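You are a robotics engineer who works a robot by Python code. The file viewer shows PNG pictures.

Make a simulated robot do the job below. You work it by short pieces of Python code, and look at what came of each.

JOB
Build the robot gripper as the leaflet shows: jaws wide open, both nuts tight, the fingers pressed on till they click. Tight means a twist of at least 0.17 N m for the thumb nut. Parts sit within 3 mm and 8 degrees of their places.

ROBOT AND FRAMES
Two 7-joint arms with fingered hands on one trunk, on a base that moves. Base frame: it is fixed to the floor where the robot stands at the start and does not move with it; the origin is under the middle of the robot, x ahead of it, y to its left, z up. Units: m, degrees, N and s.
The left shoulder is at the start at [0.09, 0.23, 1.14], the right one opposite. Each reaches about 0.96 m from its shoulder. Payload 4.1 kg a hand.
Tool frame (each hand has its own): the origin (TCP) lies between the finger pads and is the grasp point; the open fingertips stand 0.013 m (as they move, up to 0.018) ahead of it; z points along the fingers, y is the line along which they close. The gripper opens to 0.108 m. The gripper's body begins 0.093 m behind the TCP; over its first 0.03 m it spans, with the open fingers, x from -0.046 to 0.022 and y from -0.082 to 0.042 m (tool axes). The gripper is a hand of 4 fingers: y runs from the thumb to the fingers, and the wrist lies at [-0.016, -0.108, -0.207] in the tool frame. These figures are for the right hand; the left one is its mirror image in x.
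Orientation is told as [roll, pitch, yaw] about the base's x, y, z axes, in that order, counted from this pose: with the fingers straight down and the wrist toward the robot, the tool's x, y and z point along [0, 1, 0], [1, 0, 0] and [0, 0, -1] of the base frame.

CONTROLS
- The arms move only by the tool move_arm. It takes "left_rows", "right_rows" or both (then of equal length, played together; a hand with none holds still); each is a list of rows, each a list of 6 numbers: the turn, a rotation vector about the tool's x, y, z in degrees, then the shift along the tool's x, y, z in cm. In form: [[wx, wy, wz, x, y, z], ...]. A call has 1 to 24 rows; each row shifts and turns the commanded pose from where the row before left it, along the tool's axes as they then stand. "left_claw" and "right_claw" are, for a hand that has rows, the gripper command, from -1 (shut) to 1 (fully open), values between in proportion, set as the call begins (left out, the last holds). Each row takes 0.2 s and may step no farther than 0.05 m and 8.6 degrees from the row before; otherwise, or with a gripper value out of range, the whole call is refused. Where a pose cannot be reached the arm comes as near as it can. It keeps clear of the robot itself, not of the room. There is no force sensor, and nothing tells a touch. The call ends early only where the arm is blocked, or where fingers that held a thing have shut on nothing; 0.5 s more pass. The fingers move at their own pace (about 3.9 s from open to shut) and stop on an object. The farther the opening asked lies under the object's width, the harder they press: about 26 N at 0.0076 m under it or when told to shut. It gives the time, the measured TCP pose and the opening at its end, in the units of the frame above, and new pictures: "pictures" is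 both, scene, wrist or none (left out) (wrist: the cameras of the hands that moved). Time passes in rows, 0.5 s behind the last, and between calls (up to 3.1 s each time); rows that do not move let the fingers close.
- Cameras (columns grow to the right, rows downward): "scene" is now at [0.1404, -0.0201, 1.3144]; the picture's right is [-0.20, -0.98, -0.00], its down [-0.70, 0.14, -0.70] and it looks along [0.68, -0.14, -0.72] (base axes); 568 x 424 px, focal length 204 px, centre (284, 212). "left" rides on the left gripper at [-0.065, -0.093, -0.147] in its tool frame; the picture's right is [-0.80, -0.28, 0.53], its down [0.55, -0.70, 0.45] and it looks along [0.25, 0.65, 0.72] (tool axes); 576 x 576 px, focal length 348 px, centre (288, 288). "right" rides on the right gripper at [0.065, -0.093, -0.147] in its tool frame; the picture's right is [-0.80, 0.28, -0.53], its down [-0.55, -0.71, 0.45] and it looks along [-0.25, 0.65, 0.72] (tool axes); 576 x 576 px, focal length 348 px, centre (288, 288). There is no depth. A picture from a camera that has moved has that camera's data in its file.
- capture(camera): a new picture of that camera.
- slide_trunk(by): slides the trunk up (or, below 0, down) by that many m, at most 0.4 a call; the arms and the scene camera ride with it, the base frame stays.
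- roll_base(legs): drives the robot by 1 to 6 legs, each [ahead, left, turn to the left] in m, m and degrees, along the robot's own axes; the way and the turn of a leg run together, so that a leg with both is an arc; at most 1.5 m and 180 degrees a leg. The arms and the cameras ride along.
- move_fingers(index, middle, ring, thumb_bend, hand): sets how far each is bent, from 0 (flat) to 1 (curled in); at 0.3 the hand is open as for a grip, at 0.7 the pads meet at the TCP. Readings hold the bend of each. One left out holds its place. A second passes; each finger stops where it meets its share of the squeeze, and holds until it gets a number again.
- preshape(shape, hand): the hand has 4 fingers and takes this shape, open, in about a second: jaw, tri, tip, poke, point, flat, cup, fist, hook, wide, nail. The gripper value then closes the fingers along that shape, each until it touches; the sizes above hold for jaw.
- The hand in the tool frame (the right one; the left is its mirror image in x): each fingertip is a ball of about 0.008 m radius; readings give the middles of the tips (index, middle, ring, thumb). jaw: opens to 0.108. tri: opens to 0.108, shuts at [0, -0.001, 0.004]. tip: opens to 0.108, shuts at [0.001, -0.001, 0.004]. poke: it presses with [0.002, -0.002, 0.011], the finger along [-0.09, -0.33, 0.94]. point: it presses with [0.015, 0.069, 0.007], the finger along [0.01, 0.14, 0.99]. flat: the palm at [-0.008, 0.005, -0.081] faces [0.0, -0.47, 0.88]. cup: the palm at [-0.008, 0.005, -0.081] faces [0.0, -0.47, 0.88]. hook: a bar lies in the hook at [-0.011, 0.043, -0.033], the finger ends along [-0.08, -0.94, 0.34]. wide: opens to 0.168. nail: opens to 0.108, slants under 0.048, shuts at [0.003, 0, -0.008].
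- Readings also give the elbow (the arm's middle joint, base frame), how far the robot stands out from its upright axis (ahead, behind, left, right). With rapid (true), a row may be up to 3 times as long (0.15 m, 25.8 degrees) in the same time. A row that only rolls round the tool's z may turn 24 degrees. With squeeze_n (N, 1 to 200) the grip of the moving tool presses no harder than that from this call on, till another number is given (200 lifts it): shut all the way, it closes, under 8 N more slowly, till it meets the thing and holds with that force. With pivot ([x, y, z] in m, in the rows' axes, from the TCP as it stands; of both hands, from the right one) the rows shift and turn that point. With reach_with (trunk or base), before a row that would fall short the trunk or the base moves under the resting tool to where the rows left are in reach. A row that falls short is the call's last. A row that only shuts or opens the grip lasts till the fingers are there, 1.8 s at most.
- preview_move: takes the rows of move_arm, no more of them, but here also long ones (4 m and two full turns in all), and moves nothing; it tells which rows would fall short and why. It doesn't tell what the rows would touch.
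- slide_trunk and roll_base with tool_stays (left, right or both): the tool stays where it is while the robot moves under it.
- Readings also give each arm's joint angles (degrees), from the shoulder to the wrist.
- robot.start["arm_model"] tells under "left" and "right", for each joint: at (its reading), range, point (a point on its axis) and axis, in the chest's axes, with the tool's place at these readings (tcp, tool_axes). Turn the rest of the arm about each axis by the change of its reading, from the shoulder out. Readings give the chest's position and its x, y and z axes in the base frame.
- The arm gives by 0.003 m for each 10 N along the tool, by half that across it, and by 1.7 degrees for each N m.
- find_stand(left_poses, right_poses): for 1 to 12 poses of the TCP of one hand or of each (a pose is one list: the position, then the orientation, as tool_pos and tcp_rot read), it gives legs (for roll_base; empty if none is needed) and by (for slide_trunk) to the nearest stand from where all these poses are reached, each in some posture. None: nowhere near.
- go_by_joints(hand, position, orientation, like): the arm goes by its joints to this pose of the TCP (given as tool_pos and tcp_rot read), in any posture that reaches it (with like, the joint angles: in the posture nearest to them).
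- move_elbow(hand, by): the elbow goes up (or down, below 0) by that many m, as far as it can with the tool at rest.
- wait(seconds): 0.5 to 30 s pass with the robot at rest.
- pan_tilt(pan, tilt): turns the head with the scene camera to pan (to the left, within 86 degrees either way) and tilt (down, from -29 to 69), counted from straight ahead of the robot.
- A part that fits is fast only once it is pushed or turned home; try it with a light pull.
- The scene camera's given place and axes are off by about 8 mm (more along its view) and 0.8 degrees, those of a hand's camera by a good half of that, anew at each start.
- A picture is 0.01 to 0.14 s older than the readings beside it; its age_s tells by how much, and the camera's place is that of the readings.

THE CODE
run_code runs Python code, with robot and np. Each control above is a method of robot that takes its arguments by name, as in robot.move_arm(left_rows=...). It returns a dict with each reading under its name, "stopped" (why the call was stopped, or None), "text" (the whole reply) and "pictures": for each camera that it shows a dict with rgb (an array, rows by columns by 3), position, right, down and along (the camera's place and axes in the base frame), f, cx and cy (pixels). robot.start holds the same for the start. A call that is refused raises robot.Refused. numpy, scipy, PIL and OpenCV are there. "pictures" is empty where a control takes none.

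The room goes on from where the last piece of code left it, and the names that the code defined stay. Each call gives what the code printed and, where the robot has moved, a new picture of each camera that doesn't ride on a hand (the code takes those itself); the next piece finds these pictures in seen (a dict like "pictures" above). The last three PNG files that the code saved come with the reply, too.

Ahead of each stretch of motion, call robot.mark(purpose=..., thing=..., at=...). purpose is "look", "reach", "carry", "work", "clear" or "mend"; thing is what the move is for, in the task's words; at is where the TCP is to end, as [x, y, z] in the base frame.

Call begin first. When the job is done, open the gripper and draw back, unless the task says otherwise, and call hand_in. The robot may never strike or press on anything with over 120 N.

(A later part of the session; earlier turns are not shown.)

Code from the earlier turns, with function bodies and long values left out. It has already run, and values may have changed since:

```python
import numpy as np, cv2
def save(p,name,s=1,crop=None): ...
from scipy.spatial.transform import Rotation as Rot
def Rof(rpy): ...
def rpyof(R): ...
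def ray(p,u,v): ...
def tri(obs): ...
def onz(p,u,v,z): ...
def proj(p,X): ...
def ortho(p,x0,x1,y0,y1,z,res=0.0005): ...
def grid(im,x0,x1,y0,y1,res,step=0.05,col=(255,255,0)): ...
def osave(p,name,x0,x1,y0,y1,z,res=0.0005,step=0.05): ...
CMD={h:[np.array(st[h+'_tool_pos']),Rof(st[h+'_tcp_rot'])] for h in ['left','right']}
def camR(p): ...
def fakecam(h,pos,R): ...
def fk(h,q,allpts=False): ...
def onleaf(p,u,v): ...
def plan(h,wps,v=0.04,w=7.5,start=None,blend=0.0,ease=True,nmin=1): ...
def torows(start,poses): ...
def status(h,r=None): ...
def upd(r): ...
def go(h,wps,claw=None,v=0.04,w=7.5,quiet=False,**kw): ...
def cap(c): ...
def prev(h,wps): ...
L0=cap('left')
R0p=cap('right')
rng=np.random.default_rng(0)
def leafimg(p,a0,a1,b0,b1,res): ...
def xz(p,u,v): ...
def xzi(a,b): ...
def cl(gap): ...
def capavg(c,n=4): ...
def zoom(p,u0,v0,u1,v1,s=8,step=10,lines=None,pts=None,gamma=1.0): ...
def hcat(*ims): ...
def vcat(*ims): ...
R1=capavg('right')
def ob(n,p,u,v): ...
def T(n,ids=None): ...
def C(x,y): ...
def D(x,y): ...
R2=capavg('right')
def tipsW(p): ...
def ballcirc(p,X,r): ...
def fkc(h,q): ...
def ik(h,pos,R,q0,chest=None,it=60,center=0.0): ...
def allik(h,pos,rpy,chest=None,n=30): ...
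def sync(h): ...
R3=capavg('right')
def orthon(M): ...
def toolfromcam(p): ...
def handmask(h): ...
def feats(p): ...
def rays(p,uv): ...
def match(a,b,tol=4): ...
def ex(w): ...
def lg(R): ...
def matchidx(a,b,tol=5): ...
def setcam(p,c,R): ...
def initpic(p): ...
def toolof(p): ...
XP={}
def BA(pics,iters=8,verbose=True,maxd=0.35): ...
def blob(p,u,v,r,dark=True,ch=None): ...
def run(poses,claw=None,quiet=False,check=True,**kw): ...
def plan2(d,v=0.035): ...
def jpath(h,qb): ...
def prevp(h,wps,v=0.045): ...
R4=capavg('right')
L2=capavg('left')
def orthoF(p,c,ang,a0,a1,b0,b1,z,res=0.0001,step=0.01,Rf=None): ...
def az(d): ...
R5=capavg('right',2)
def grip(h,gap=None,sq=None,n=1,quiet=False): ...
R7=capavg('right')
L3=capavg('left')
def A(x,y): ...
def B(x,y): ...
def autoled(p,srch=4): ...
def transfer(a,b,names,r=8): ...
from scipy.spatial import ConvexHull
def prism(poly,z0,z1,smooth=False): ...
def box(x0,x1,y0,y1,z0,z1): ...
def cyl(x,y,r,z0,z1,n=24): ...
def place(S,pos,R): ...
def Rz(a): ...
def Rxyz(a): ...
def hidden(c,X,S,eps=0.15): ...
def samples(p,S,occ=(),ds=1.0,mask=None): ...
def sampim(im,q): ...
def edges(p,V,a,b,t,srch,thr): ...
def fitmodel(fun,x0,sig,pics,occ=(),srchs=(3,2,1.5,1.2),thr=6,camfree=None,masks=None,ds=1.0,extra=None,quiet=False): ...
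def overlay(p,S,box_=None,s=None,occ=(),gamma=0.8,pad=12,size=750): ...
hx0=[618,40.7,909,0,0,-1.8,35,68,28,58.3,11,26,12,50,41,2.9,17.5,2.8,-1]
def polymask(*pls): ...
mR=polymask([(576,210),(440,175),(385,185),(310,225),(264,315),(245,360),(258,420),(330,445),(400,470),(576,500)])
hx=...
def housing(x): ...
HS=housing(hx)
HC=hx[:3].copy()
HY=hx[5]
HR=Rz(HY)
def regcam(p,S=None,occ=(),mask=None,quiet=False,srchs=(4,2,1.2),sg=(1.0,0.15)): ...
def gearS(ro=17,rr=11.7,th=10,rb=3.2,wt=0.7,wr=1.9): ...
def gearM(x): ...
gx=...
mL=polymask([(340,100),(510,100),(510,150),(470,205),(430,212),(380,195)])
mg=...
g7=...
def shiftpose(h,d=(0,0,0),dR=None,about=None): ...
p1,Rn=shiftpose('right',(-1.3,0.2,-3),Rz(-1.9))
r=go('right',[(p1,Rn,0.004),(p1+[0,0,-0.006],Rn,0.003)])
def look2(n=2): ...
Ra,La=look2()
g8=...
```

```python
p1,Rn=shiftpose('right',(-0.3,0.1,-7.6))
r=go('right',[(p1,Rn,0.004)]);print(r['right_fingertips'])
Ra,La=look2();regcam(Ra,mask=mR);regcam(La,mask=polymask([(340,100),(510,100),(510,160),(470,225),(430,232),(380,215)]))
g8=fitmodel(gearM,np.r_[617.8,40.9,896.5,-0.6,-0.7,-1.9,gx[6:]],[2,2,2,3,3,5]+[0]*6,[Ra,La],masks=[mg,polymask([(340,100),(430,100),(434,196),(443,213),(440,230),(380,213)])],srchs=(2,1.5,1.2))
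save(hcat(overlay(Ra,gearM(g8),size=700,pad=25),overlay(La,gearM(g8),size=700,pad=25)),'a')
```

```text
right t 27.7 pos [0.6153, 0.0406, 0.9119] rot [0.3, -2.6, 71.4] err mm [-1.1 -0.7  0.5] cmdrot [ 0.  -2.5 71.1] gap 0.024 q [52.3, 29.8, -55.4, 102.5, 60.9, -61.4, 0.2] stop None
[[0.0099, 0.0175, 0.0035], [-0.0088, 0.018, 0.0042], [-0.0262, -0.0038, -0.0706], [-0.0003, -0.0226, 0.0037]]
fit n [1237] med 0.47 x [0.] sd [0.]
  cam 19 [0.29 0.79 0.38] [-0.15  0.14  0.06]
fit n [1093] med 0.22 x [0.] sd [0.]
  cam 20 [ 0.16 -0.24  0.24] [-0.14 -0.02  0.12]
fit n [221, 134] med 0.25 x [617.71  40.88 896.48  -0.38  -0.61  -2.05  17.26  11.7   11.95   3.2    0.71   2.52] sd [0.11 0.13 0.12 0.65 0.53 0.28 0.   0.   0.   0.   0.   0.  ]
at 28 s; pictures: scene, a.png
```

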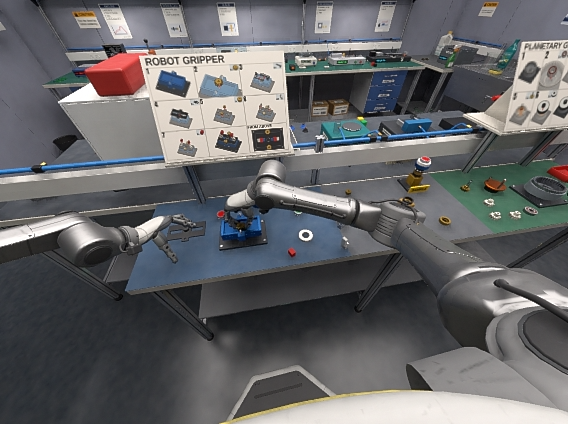

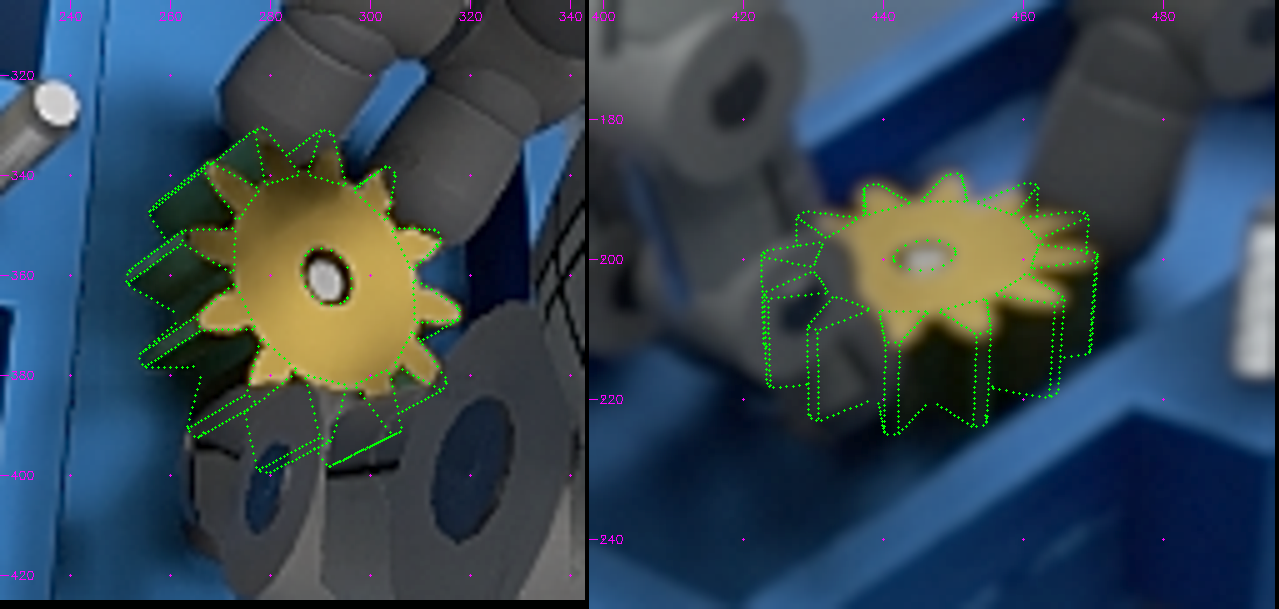

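```python
def frust(x0,x1,y0,y1,z0,z1,c):
    s=box(x0,x1,y0,y1,z0,z1);s['V'][4:,:2]+=np.array([[c,c],[-c,c],[-c,-c],[c,-c]]);return s
def rackS(th=11.5,yb=27.3,yr=18.3,yt=12.8,xe=73.6,t0=14.7,aw=8,ya=9,bw=6.5,zb=19.5,pw=5,zp=34):
    S=[box(aw,xe,-yb,-yr,0,th),box(-aw,aw,-yb,ya,0,th),box(-bw,bw,-bw,bw,th,zb),box(-pw,pw,-pw,pw,zb,zp-1),frust(-pw,pw,-pw,pw,zp-1,zp,1)]
    for k in range(8):
        x=t0+7.854*k;S.append(prism([(x-2.8,-yr),(x+2.8,-yr),(x+0.85,-yt),(x-0.85,-yt)],0,th))
    return S
def two(x): return place(rackS(*x[7:]),np.r_[x[0:2],x[6]],Rz(x[2]))+place(rackS(*x[7:]),np.r_[x[3:5],x[6]],Rz(x[5]))
rx=fitmodel(two,[581.2,-326.3,30.8,549,-424.3,-84.2,849.3,11.5,27.3,18.3,12.8,73.6,14.7,8,9,6.5,19.5,5,34],[2,2,3,2,2,3,2]+[1.0]*12,[R1,R3,R0p,R2],srchs=(2,1.5,1.2,1),masks=[mR]*4)
RD=rx[7:];S=two(rx)
save(hcat(overlay(R1,S[:13]),overlay(R1,S[13:])),'a');save(hcat(overlay(R3,S[:13]),overlay(R3,S[13:])),'b')
prevp('right',[((0.617,0.04,0.96),(0,0,71)),((0.581,-0.326,0.92),(0,0,-59))])
prev('right',[((0.617,0.04,0.96),(0,0,71)),((0.581,-0.326,0.92),(0,0,-59)),((0.581,-0.326,0.88),(0,0,-59)),((0.6,-0.2,0.98),(0,0,-39)),((0.616,-0.009,0.96),(0,0,-2)),((0.616,-0.009,0.93),(0,0,-2)),((0.616,-0.009,0.97),(0,0,-2)),((0.549,-0.424,0.93),(0,0,96)),((0.549,-0.424,0.88),(0,0,96)),((0.619,0.09,0.95),(0,0,88))])
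```

```text
fit n [1378, 1366, 1322, 433] med 0.2 x [ 581.6  -326.39   30.45  549.56 -424.81  -84.13  849.47   11.43   27.17   17.85   12.67   73.24   14.73    8.18    9.07    6.78   19.46    4.84   33.03] sd [0.06 0.05 0.09 0.07 0.06 0.08 0.18 0.18 0.07 0.1  0.09 0.13 0.07 0.06 0.1  0.06 0.33 0.04 0.25]
17 every row is in reach
every row is in reach
right fingertips at the last pose, as now bent (base frame): [[0.609, 0.107, 0.946], [0.629, 0.107, 0.946], [0.646, 0.085, 1.021], [0.619, 0.067, 0.947]]
at 28 s; pictures: scene, a.png, b.png
```

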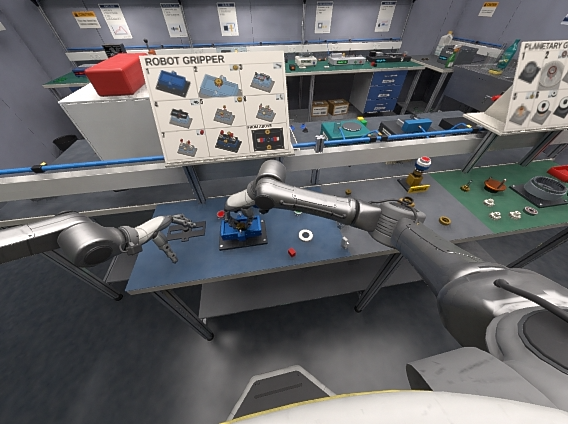

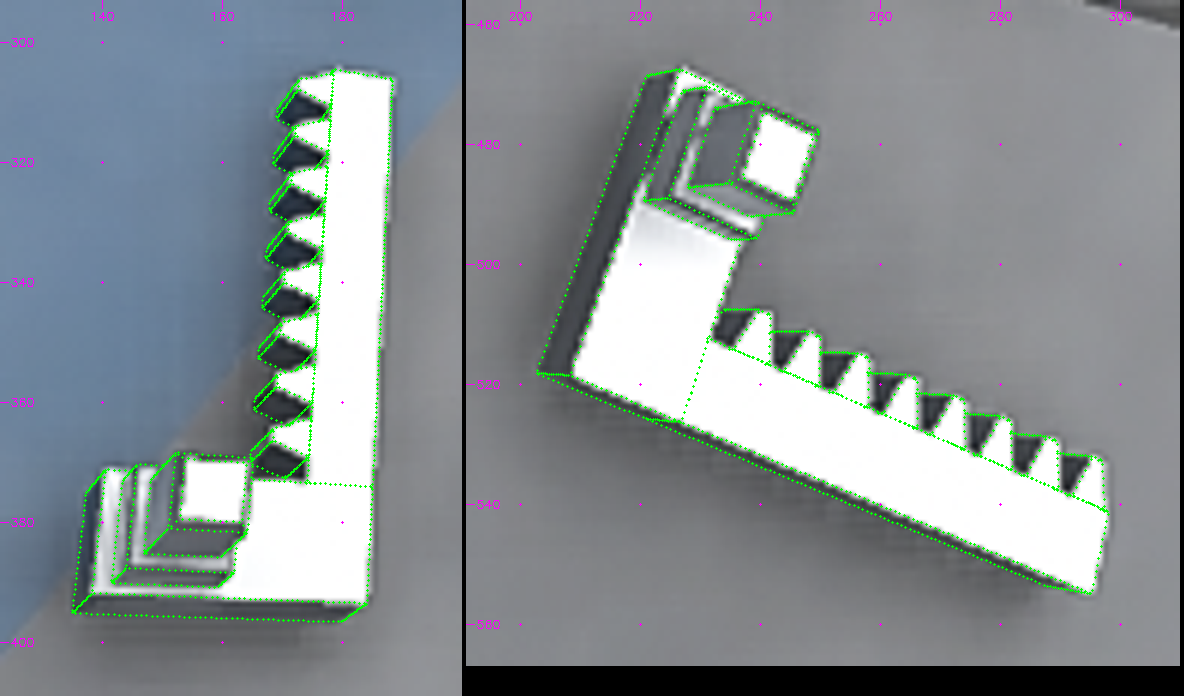

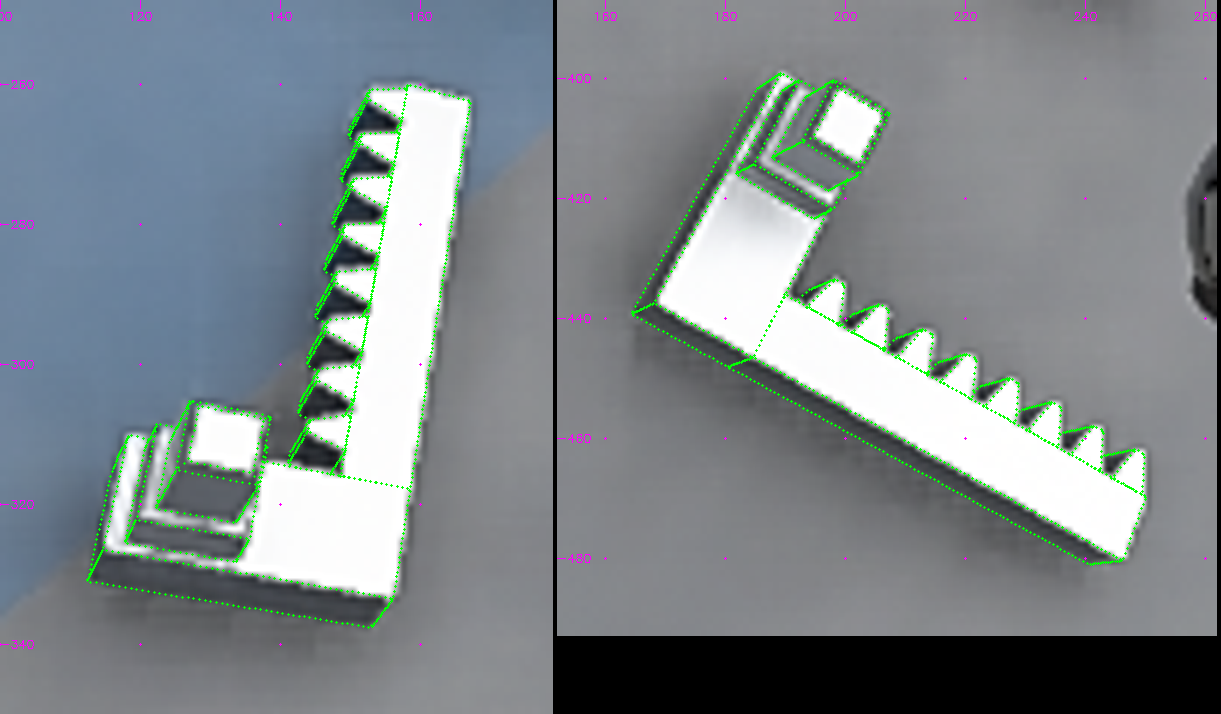

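```python
robot.mark(purpose='clear',thing='pinion',at=[0.616,0.041,0.955])
grip('right',0.036)
p,R=CMD['right']
robot.mark(purpose='reach',thing='rack',at=[0.5496,-0.4248,0.880])
Rb=Rof((0,-1.5,95.9))
r=go('right',[(p+[0,0,0.02],R,0.012),(p+[0,-0.01,0.045],R),((0.565,-0.33,0.965),(0,-1.5,92)),((0.5496,-0.4238,0.915),Rb),((0.5496,-0.4238,0.902),Rb,0.015)],v=0.04)
R8=capavg('right');L4=capavg('left');save(R8,'a',2.2);save(zoom(L4,340,140,560,290,6),'b')
```

```text
right t 29.2 pos [0.6154, 0.0406, 0.9122] rot [0.3, -2.6, 71.4] err mm [-1.  -0.7  0.8] cmdrot [ 0.  -2.5 71.1] gap 0.0363 q [52.3, 29.8, -55.4, 102.5, 60.9, -61.4, 0.2] stop None
[[0.0104, 0.0256, 0.0046], [-0.0097, 0.0269, 0.0031], [-0.0265, -0.0075, -0.0632], [-0.0019, -0.0278, 0.003]] [0.56, 0.57, 0.97, 0.56]
right t 33.7 pos [0.5495, -0.4247, 0.9028] rot [0.1, -1.7, 95.8] err mm [-0.1 -0.9  0.8] cmdrot [-0.  -1.5 95.9] gap 0.0361 q [32.2, 69.6, -31.8, 91.2, 112.5, -81.0, -78.0] stop None
at 34 s; pictures: scene, a.png, b.png
```

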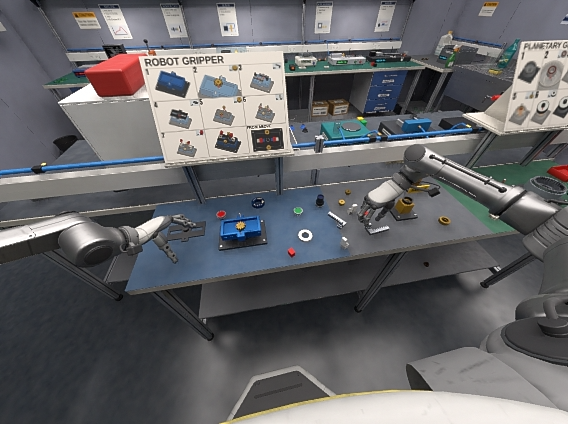

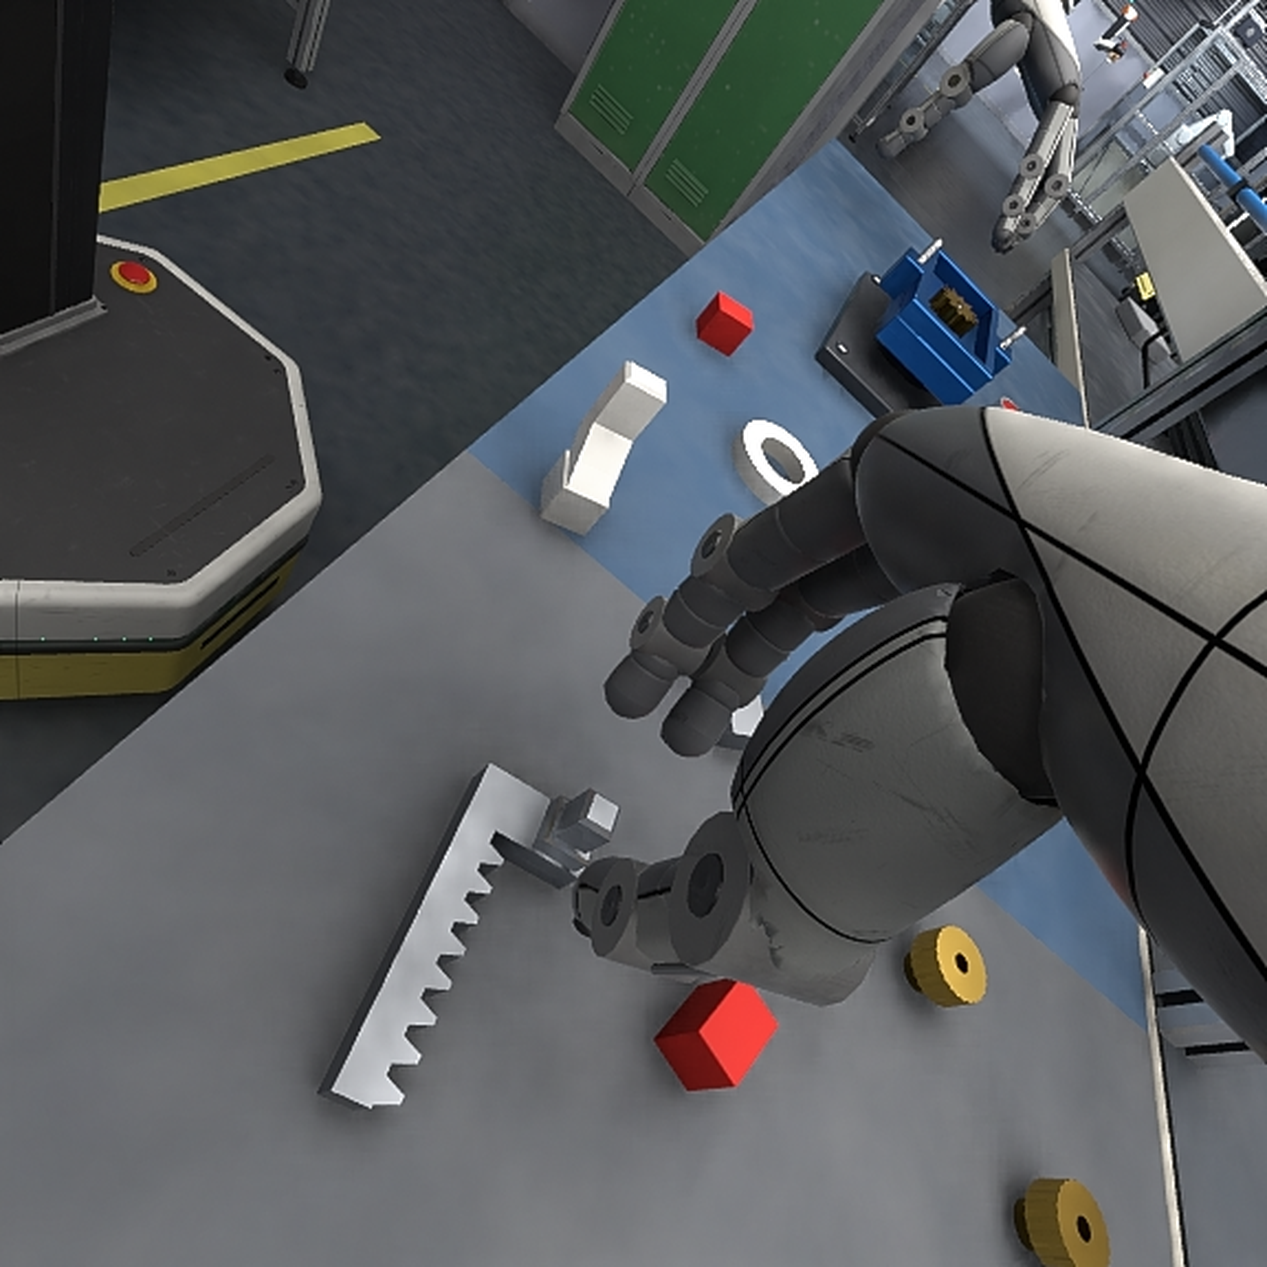

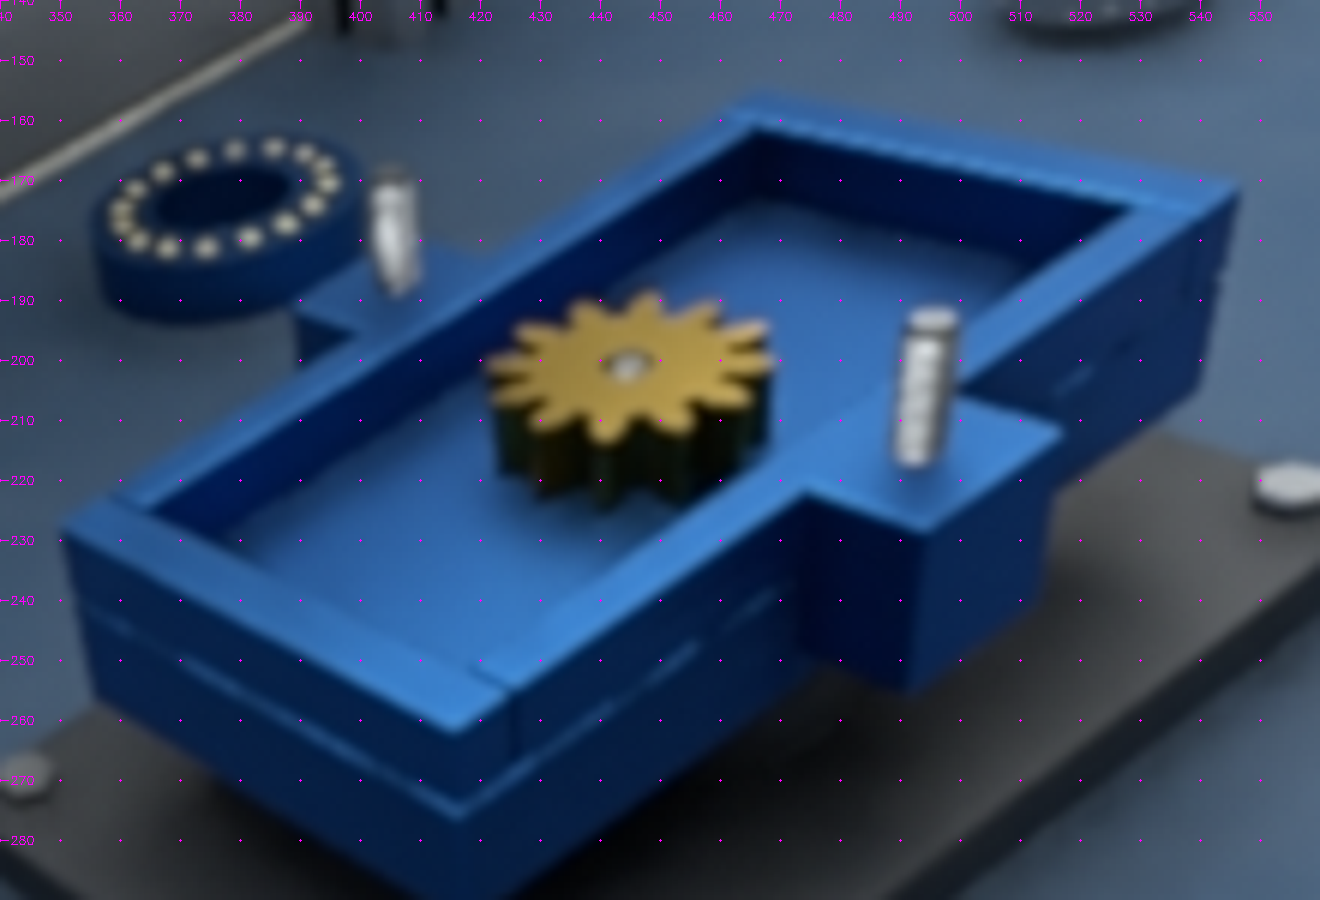

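```python
def rackM(x): return place(rackS(*RD),x[:3],Rxyz(x[3:6]))
def rackM(x): return place(rackS(*RD),x[:3],poseR(x))
def poseR(x): return ex(np.radians([x[3],x[4],0]))@Rz(x[5])
mR2=polymask([(576,210),(440,175),(385,185),(310,225),(268,310),(285,335),(325,355),(300,385),(258,395),(258,430),(330,450),(400,470),(470,400),(576,500)])
initpic(R8)
xb=fitmodel(rackM,[549.6,-424.8,849.4,0,0,-84.1],[2,2,0.7,0,0,2],[R8],masks=[mR2])
t,R=toolof(R8);print(t,rpyof(R),'peg in tool',R.T@(xb[:3]-t*1000))
regcam(L4,occ=gearM(g8));g9=fitmodel(gearM,np.r_[617.5,40.9,896,0,0,-2,gx[6:]],[0.4,0.4,1,0,0,5]+[0]*6,[L4],occ=HS,srchs=(2,1.5))
save(hcat(overlay(R8,rackM(xb),size=900),overlay(R8,HS,size=700)),'a')
print(proj(R8,XP['nutA']),blob(R8,962/2.2,963/2.2,7))
```

```text
fit n [691] med 0.23 x [ 550.13 -424.15  848.93    0.      0.    -84.14] sd [0.07 0.08 0.21 0.   0.   0.07]
[ 0.5493 -0.4248  0.9028] [ 0.1048 -1.6071 95.8748] peg in tool [-0.9925 -0.9876 53.8598]
fit n [1596] med 0.24 x [0.] sd [0.]
  cam 22 [0.12 0.18 0.52] [-0.09 -0.03  0.06]
fit n [243] med 0.37 x [617.63  41.01 896.38   0.     0.    -0.7   17.26  11.7   11.95   3.2    0.71   2.52] sd [0.24 0.3  0.25 0.   0.   0.44 0.   0.   0.   0.   0.   0.  ]
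[436.3949 438.0462] (np.float64(437.30146150061796), np.float64(437.9156412363959))
at 34 s; pictures: a.png
```

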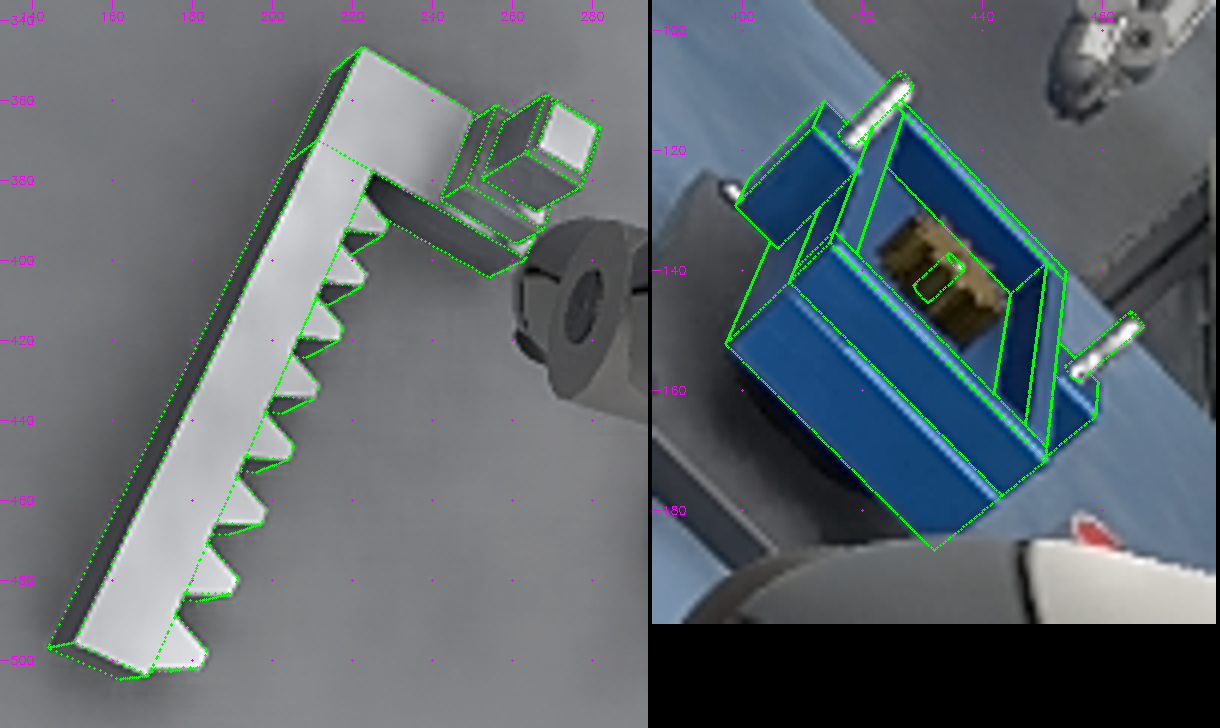

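```python
p1,Rn=shiftpose('right',(1.0,0.0,-22.3))
r=go('right',[(p1,Rn,0.009)],claw=cl(0.024))
r=grip('right',sq=14)
R9=capavg('right');initpic(R9)
xb2=fitmodel(rackM,xb,[2,2,1,1,1,4],[R9],masks=[mR2],srchs=(4,3,2,1.2))
t,R=toolof(R9);print(t,rpyof(R),'peg in tool',R.T@(xb2[:3]-t*1000))
save(hcat(overlay(R9,rackM(xb2),size=900,pad=40),zoom(R9,240,300,340,420,7,gamma=0.8)),'a')
```

```text
right t 35.0 pos [0.5492, -0.4235, 0.8813] rot [0.1, -1.7, 95.8] err mm [-1.4  0.3  1.6] cmdrot [-0.  -1.5 95.9] gap 0.0247 q [31.5, 67.8, -32.5, 89.4, 111.0, -80.3, -79.6] stop None
right t 36.7 pos [0.5491, -0.4236, 0.8816] rot [0.1, -1.7, 95.8] err mm [-1.5  0.2  1.9] cmdrot [-0.  -1.5 95.9] gap 0.0047 q [31.5, 67.8, -32.5, 89.4, 111.1, -80.3, -79.7] stop None
[[0.0094, 0.0089, 0.0038], [-0.0099, 0.0085, 0.0054], [-0.0271, -0.0071, -0.0662], [0.0012, -0.0113, 0.0032]] [0.69, 0.69, 0.99, 0.67]
fit n [312] med 0.61 x [ 550.14 -423.6   850.03   -1.06   -0.94  -85.5 ] sd [0.13 0.34 0.44 0.55 0.37 0.19]
[ 0.5496 -0.424   0.8812] [ 0.1227 -1.6153 95.8547] peg in tool [-0.6336 -0.5581 31.1549]
at 37 s; pictures: scene, a.png
```

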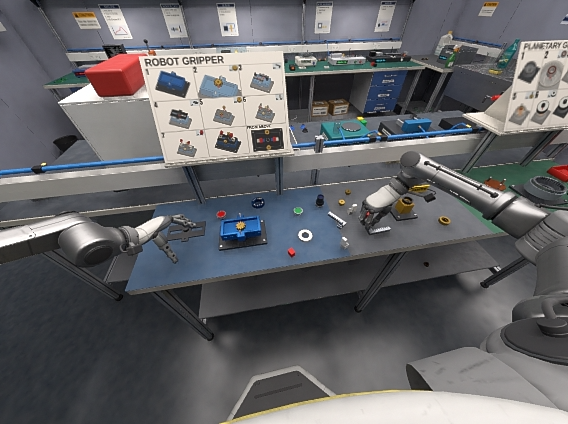

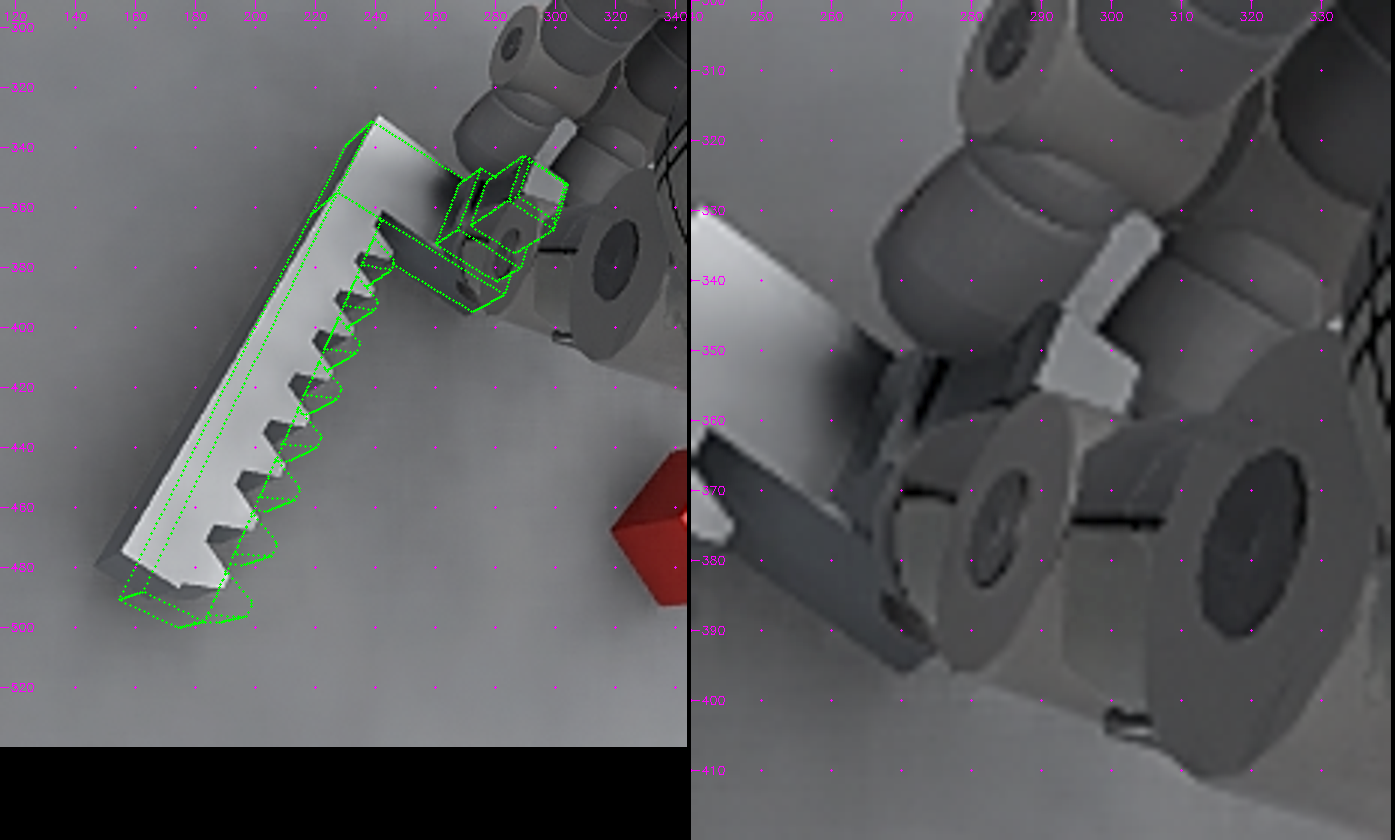

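```python
def coarse(S0,x0,rng_,pics,masks=None,occ=(),n=1500,rounds=3):
    """S0 local solids; search 6-dof pose"""
    x0=np.array(x0,float);V0=np.vstack([s['V'] for s in S0]);dat=[]
    for i,p in enumerate(pics):
        a,b,t=samples(p,place(S0,x0[:3],poseR(x0)),occ,1.5,masks[i] if masks else None)
        dat.append((p,V0[a]*(1-t)+V0[b]*t,(V0[b]-V0[a])*0.01))
    best=x0;sc=np.array(rng_,float)
    for rd in range(rounds):
        G=[]
        for p,_,_ in dat:
            im=cv2.GaussianBlur(p['rgb'].astype(np.float32),(0,0),[1.6,1.1,0.8][min(rd,2)]);G.append((cv2.Sobel(im,-1,1,0),cv2.Sobel(im,-1,0,1)))
        def score(x):
            R=poseR(x);s=0
            for (p,X,Tn),(gx_,gy_) in zip(dat,G):
                if len(X)==0: continue
                uv=proj(p,(X@R.T+x[:3])/1000);tg=proj(p,((X+Tn)@R.T+x[:3])/1000)-uv;tg/=np.linalg.norm(tg,axis=1)[:,None]+1e-12
                q=(uv[None]-0.5).astype(np.float32);a=cv2.remap(gx_,q[...,0],q[...,1],1)[0];b=cv2.remap(gy_,q[...,0],q[...,1],1)[0]
                gn=np.linalg.norm(-a*tg[:,1:]+b*tg[:,:1],axis=1);gt=np.linalg.norm(a*tg[:,:1]+b*tg[:,1:],axis=1)
                s+=np.sqrt(np.maximum(gn-gt,0)).sum()
            return s
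        c=[best]+list(best+rng.uniform(-1,1,(n,6))*sc);s=[score(x) for x in c];best=c[int(np.argmax(s))];sc=sc*0.35
    return best
RS=rackS(*RD)
xc=coarse(RS,xb,[2,2,0,0,0,9],[R9],[mR2]);xb2=fitmodel(rackM,xc,[2,2,1,1,1,4],[R9],masks=[mR2],srchs=(2,1.2))
def inhand(p,x):
    t,R=toolof(p);return R.T@(x[:3]-t*1000),R.T@poseR(x)
def xof(pos,Rw):
    z=Rw[:,2];w=np.cross([0,0,1],z);s=np.linalg.norm(w);w=w/max(s,1e-9)*np.arcsin(s);Y=ex(w).T@Rw
    return np.r_[pos,np.degrees(w[:2]),az(Y[:,0])]
def fromhand(p,ih):
    initpic(p);t,R=toolof(p);return xof(t*1000+R@ih[0],R@ih[1])
ih=inhand(R9,xb2)
robot.mark(purpose='carry',thing='rack',at=[0.619,0.091,0.928])
p1,Rn=shiftpose('right',(0,0,14))
r=go('right',[(p1,Rn,0.007)]);print(r['right_fingertips'])
R10=capavg('right');x0=fromhand(R10,ih);print(x0)
xc=coarse(RS,x0,[1,1,1,5,5,3],[R10],[mR2]);xb3=fitmodel(rackM,xc,[1,1,1,3,3,4],[R10],masks=[mR2],srchs=(2,1.2))
save(hcat(overlay(R9,rackM(xb2),size=900,pad=20),overlay(R10,rackM(xb3),size=900,pad=20)),'a')
```

```text
fit n [587] med 0.2 x [ 549.9  -423.83  849.65   -2.85    0.04  -89.85] sd [0.09 0.2  0.22 0.32 0.24 0.1 ]
right t 37.6 pos [0.5503, -0.4241, 0.8948] rot [0.1, -1.7, 95.8] err mm [-0.3 -0.3  1.1] cmdrot [-0.  -1.5 95.9] gap 0.0034 q [31.9, 68.7, -31.8, 90.4, 111.7, -80.9, -78.6] stop None
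[[0.01, 0.0073, 0.0038], [-0.009, 0.008, 0.0054], [-0.027, -0.005, -0.0706], [0.0012, -0.0113, 0.0032]]
[ 550.7061 -423.7131  863.1814   -2.8434   -0.0103  -89.8428]
fit n [577] med 0.16 x [ 552.27 -423.99  863.04   -4.09   -3.34  -95.11] sd [0.09 0.21 0.23 0.32 0.24 0.08]
at 38 s; pictures: scene, a.png
```

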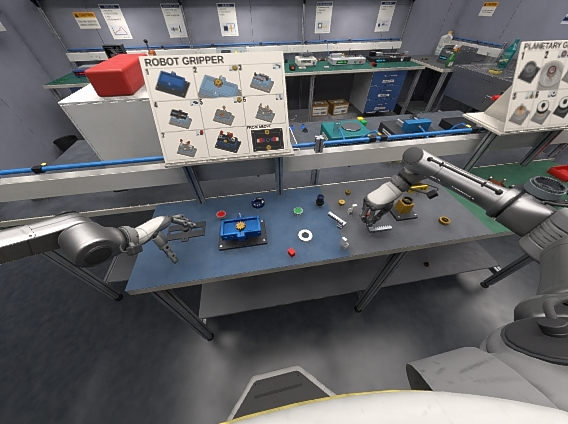

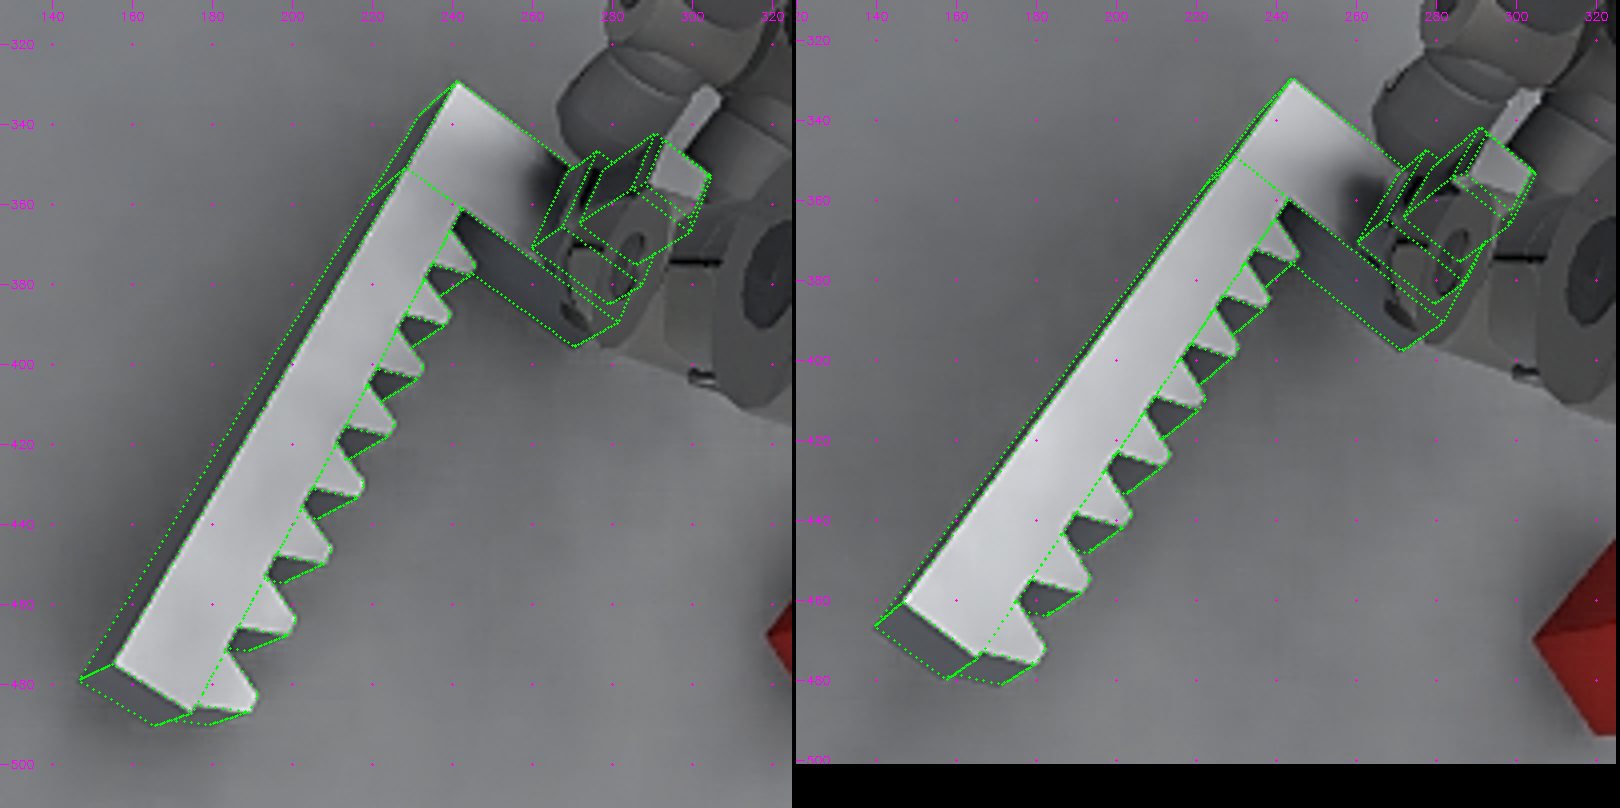

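```python
R11=capavg('right');print(robot.capture(camera='right')['text']);initpic(R11)
xb4=fitmodel(rackM,xb3,[1,1,1,3,3,4],[R11],masks=[mR2],srchs=(3,2,1.2))
save(hcat(zoom(R9,250,310,340,410,8,gamma=0.6),zoom(R11,250,310,340,410,8,gamma=0.6)),'a')
```

```text
taken
fit n [600] med 0.29 x [ 553.15 -423.17  862.85   -3.28   -6.01  -95.14] sd [0.1  0.25 0.27 0.39 0.27 0.08]
at 38 s; pictures: a.png
```

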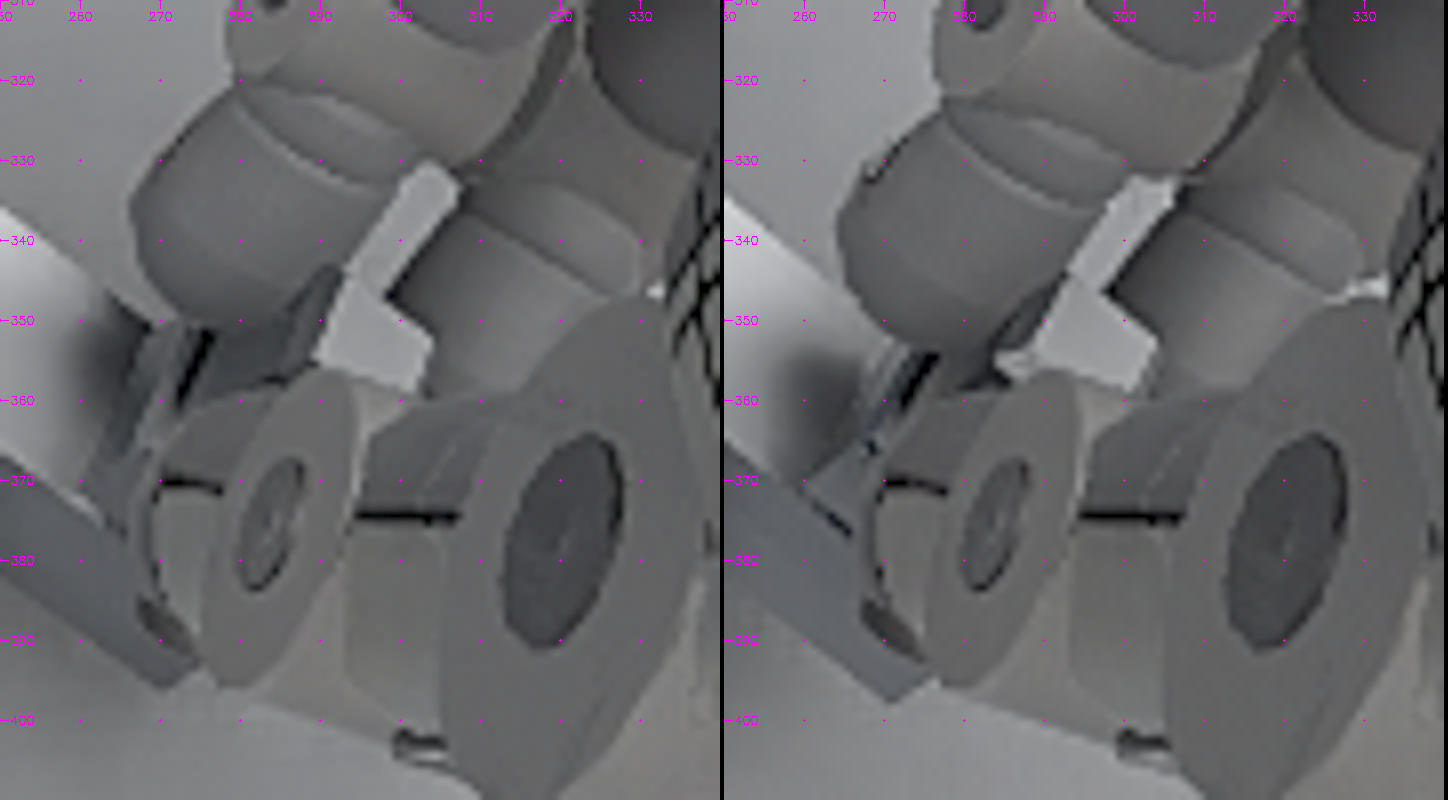

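```python
d=np.abs(R11['rgb'].astype(int)-R10['rgb']).astype(np.uint8)
print(d[320:500,130:320].max(),d.mean())
save(np.clip(d[300:520,120:360].astype(int)*6,0,255).astype(np.uint8),'a',4)
xb4=fitmodel(rackM,xb3,[1,1,1,3,3,4],[R11],masks=[mR2],srchs=(1.5,1.2))
```

```text
4 0.5017762988683128
fit n [589] med 0.27 x [ 552.53 -423.91  863.03   -4.03   -3.97  -95.22] sd [0.12 0.23 0.24 0.34 0.33 0.09]
at 38 s; pictures: a.png
```

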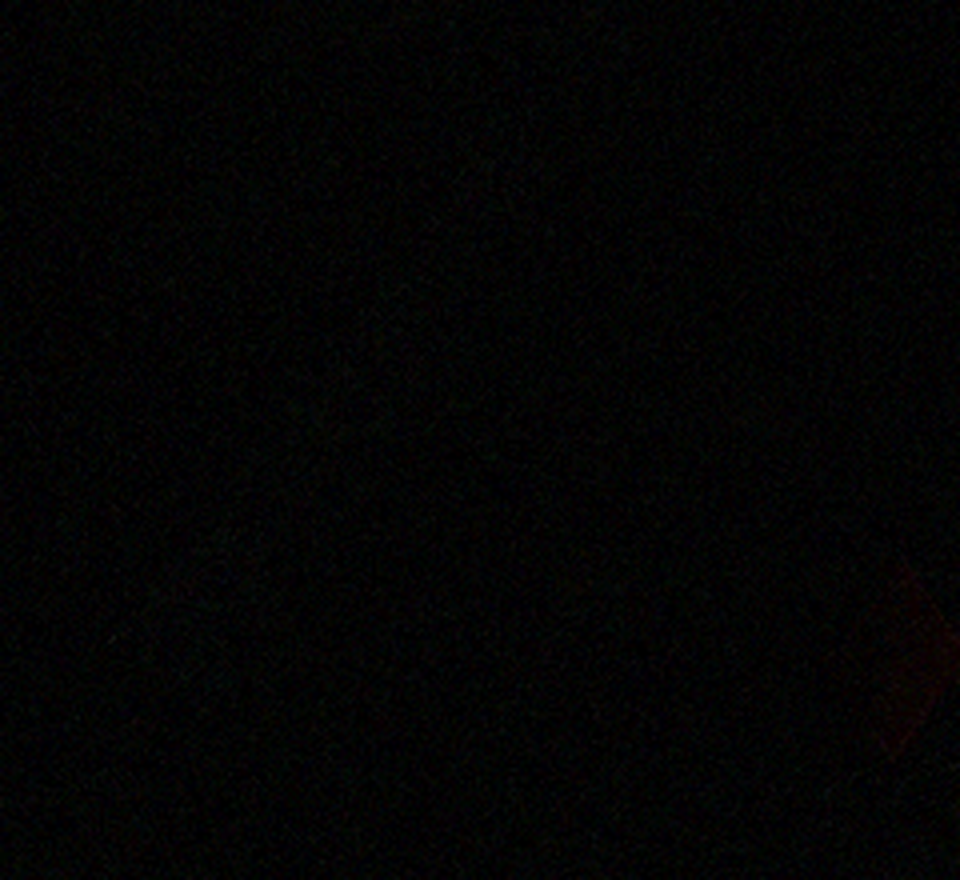

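```python
def toolfor(pos,Rw,ih):
    R=Rw@ih[1].T;return (np.array(pos)-R@ih[0])/1000,R
ih=inhand(R10,xb3)
ZF=896.3
def hpt(x,y,z): return np.r_[(HC+HR@np.array([x,y,0.]))[:2],z]
pT,RT=toolfor(hpt(0,50,916),Rz(HY-90),ih);print(pT,rpyof(RT))
p,R=CMD['right']
r=go('right',[(p+[0.002,0.01,0.05],R),((0.575,-0.30,0.975),orthon(R+RT)),(pT+[-0.003,-0.03,0.03],RT),(pT+[0,0,0.018],RT,0.025),(pT,RT,0.012)],v=0.035);print(r['right_fingertips'])
R12,L5=look2(3)
save(R12,'a',2.2);save(zoom(L5,320,110,576,300,6,gamma=0.8),'b')
```

```text
[0.6191 0.0887 0.9477] [ 2.9892 -6.0205 98.9188]
right t 42.8 pos [0.619, 0.0888, 0.9464] rot [3.2, -6.1, 99.2] err mm [-0.1  0.1 -1.3] cmdrot [ 3.  -6.  98.9] gap 0.004 q [62.7, 23.1, -51.9, 85.2, 91.4, -68.9, -36.5] stop None
[[0.0084, 0.0066, 0.0044], [-0.0108, 0.0071, 0.0037], [-0.027, -0.005, -0.0706], [0.0018, -0.0094, 0.0016]]
at 43 s; pictures: scene, a.png, b.png
```

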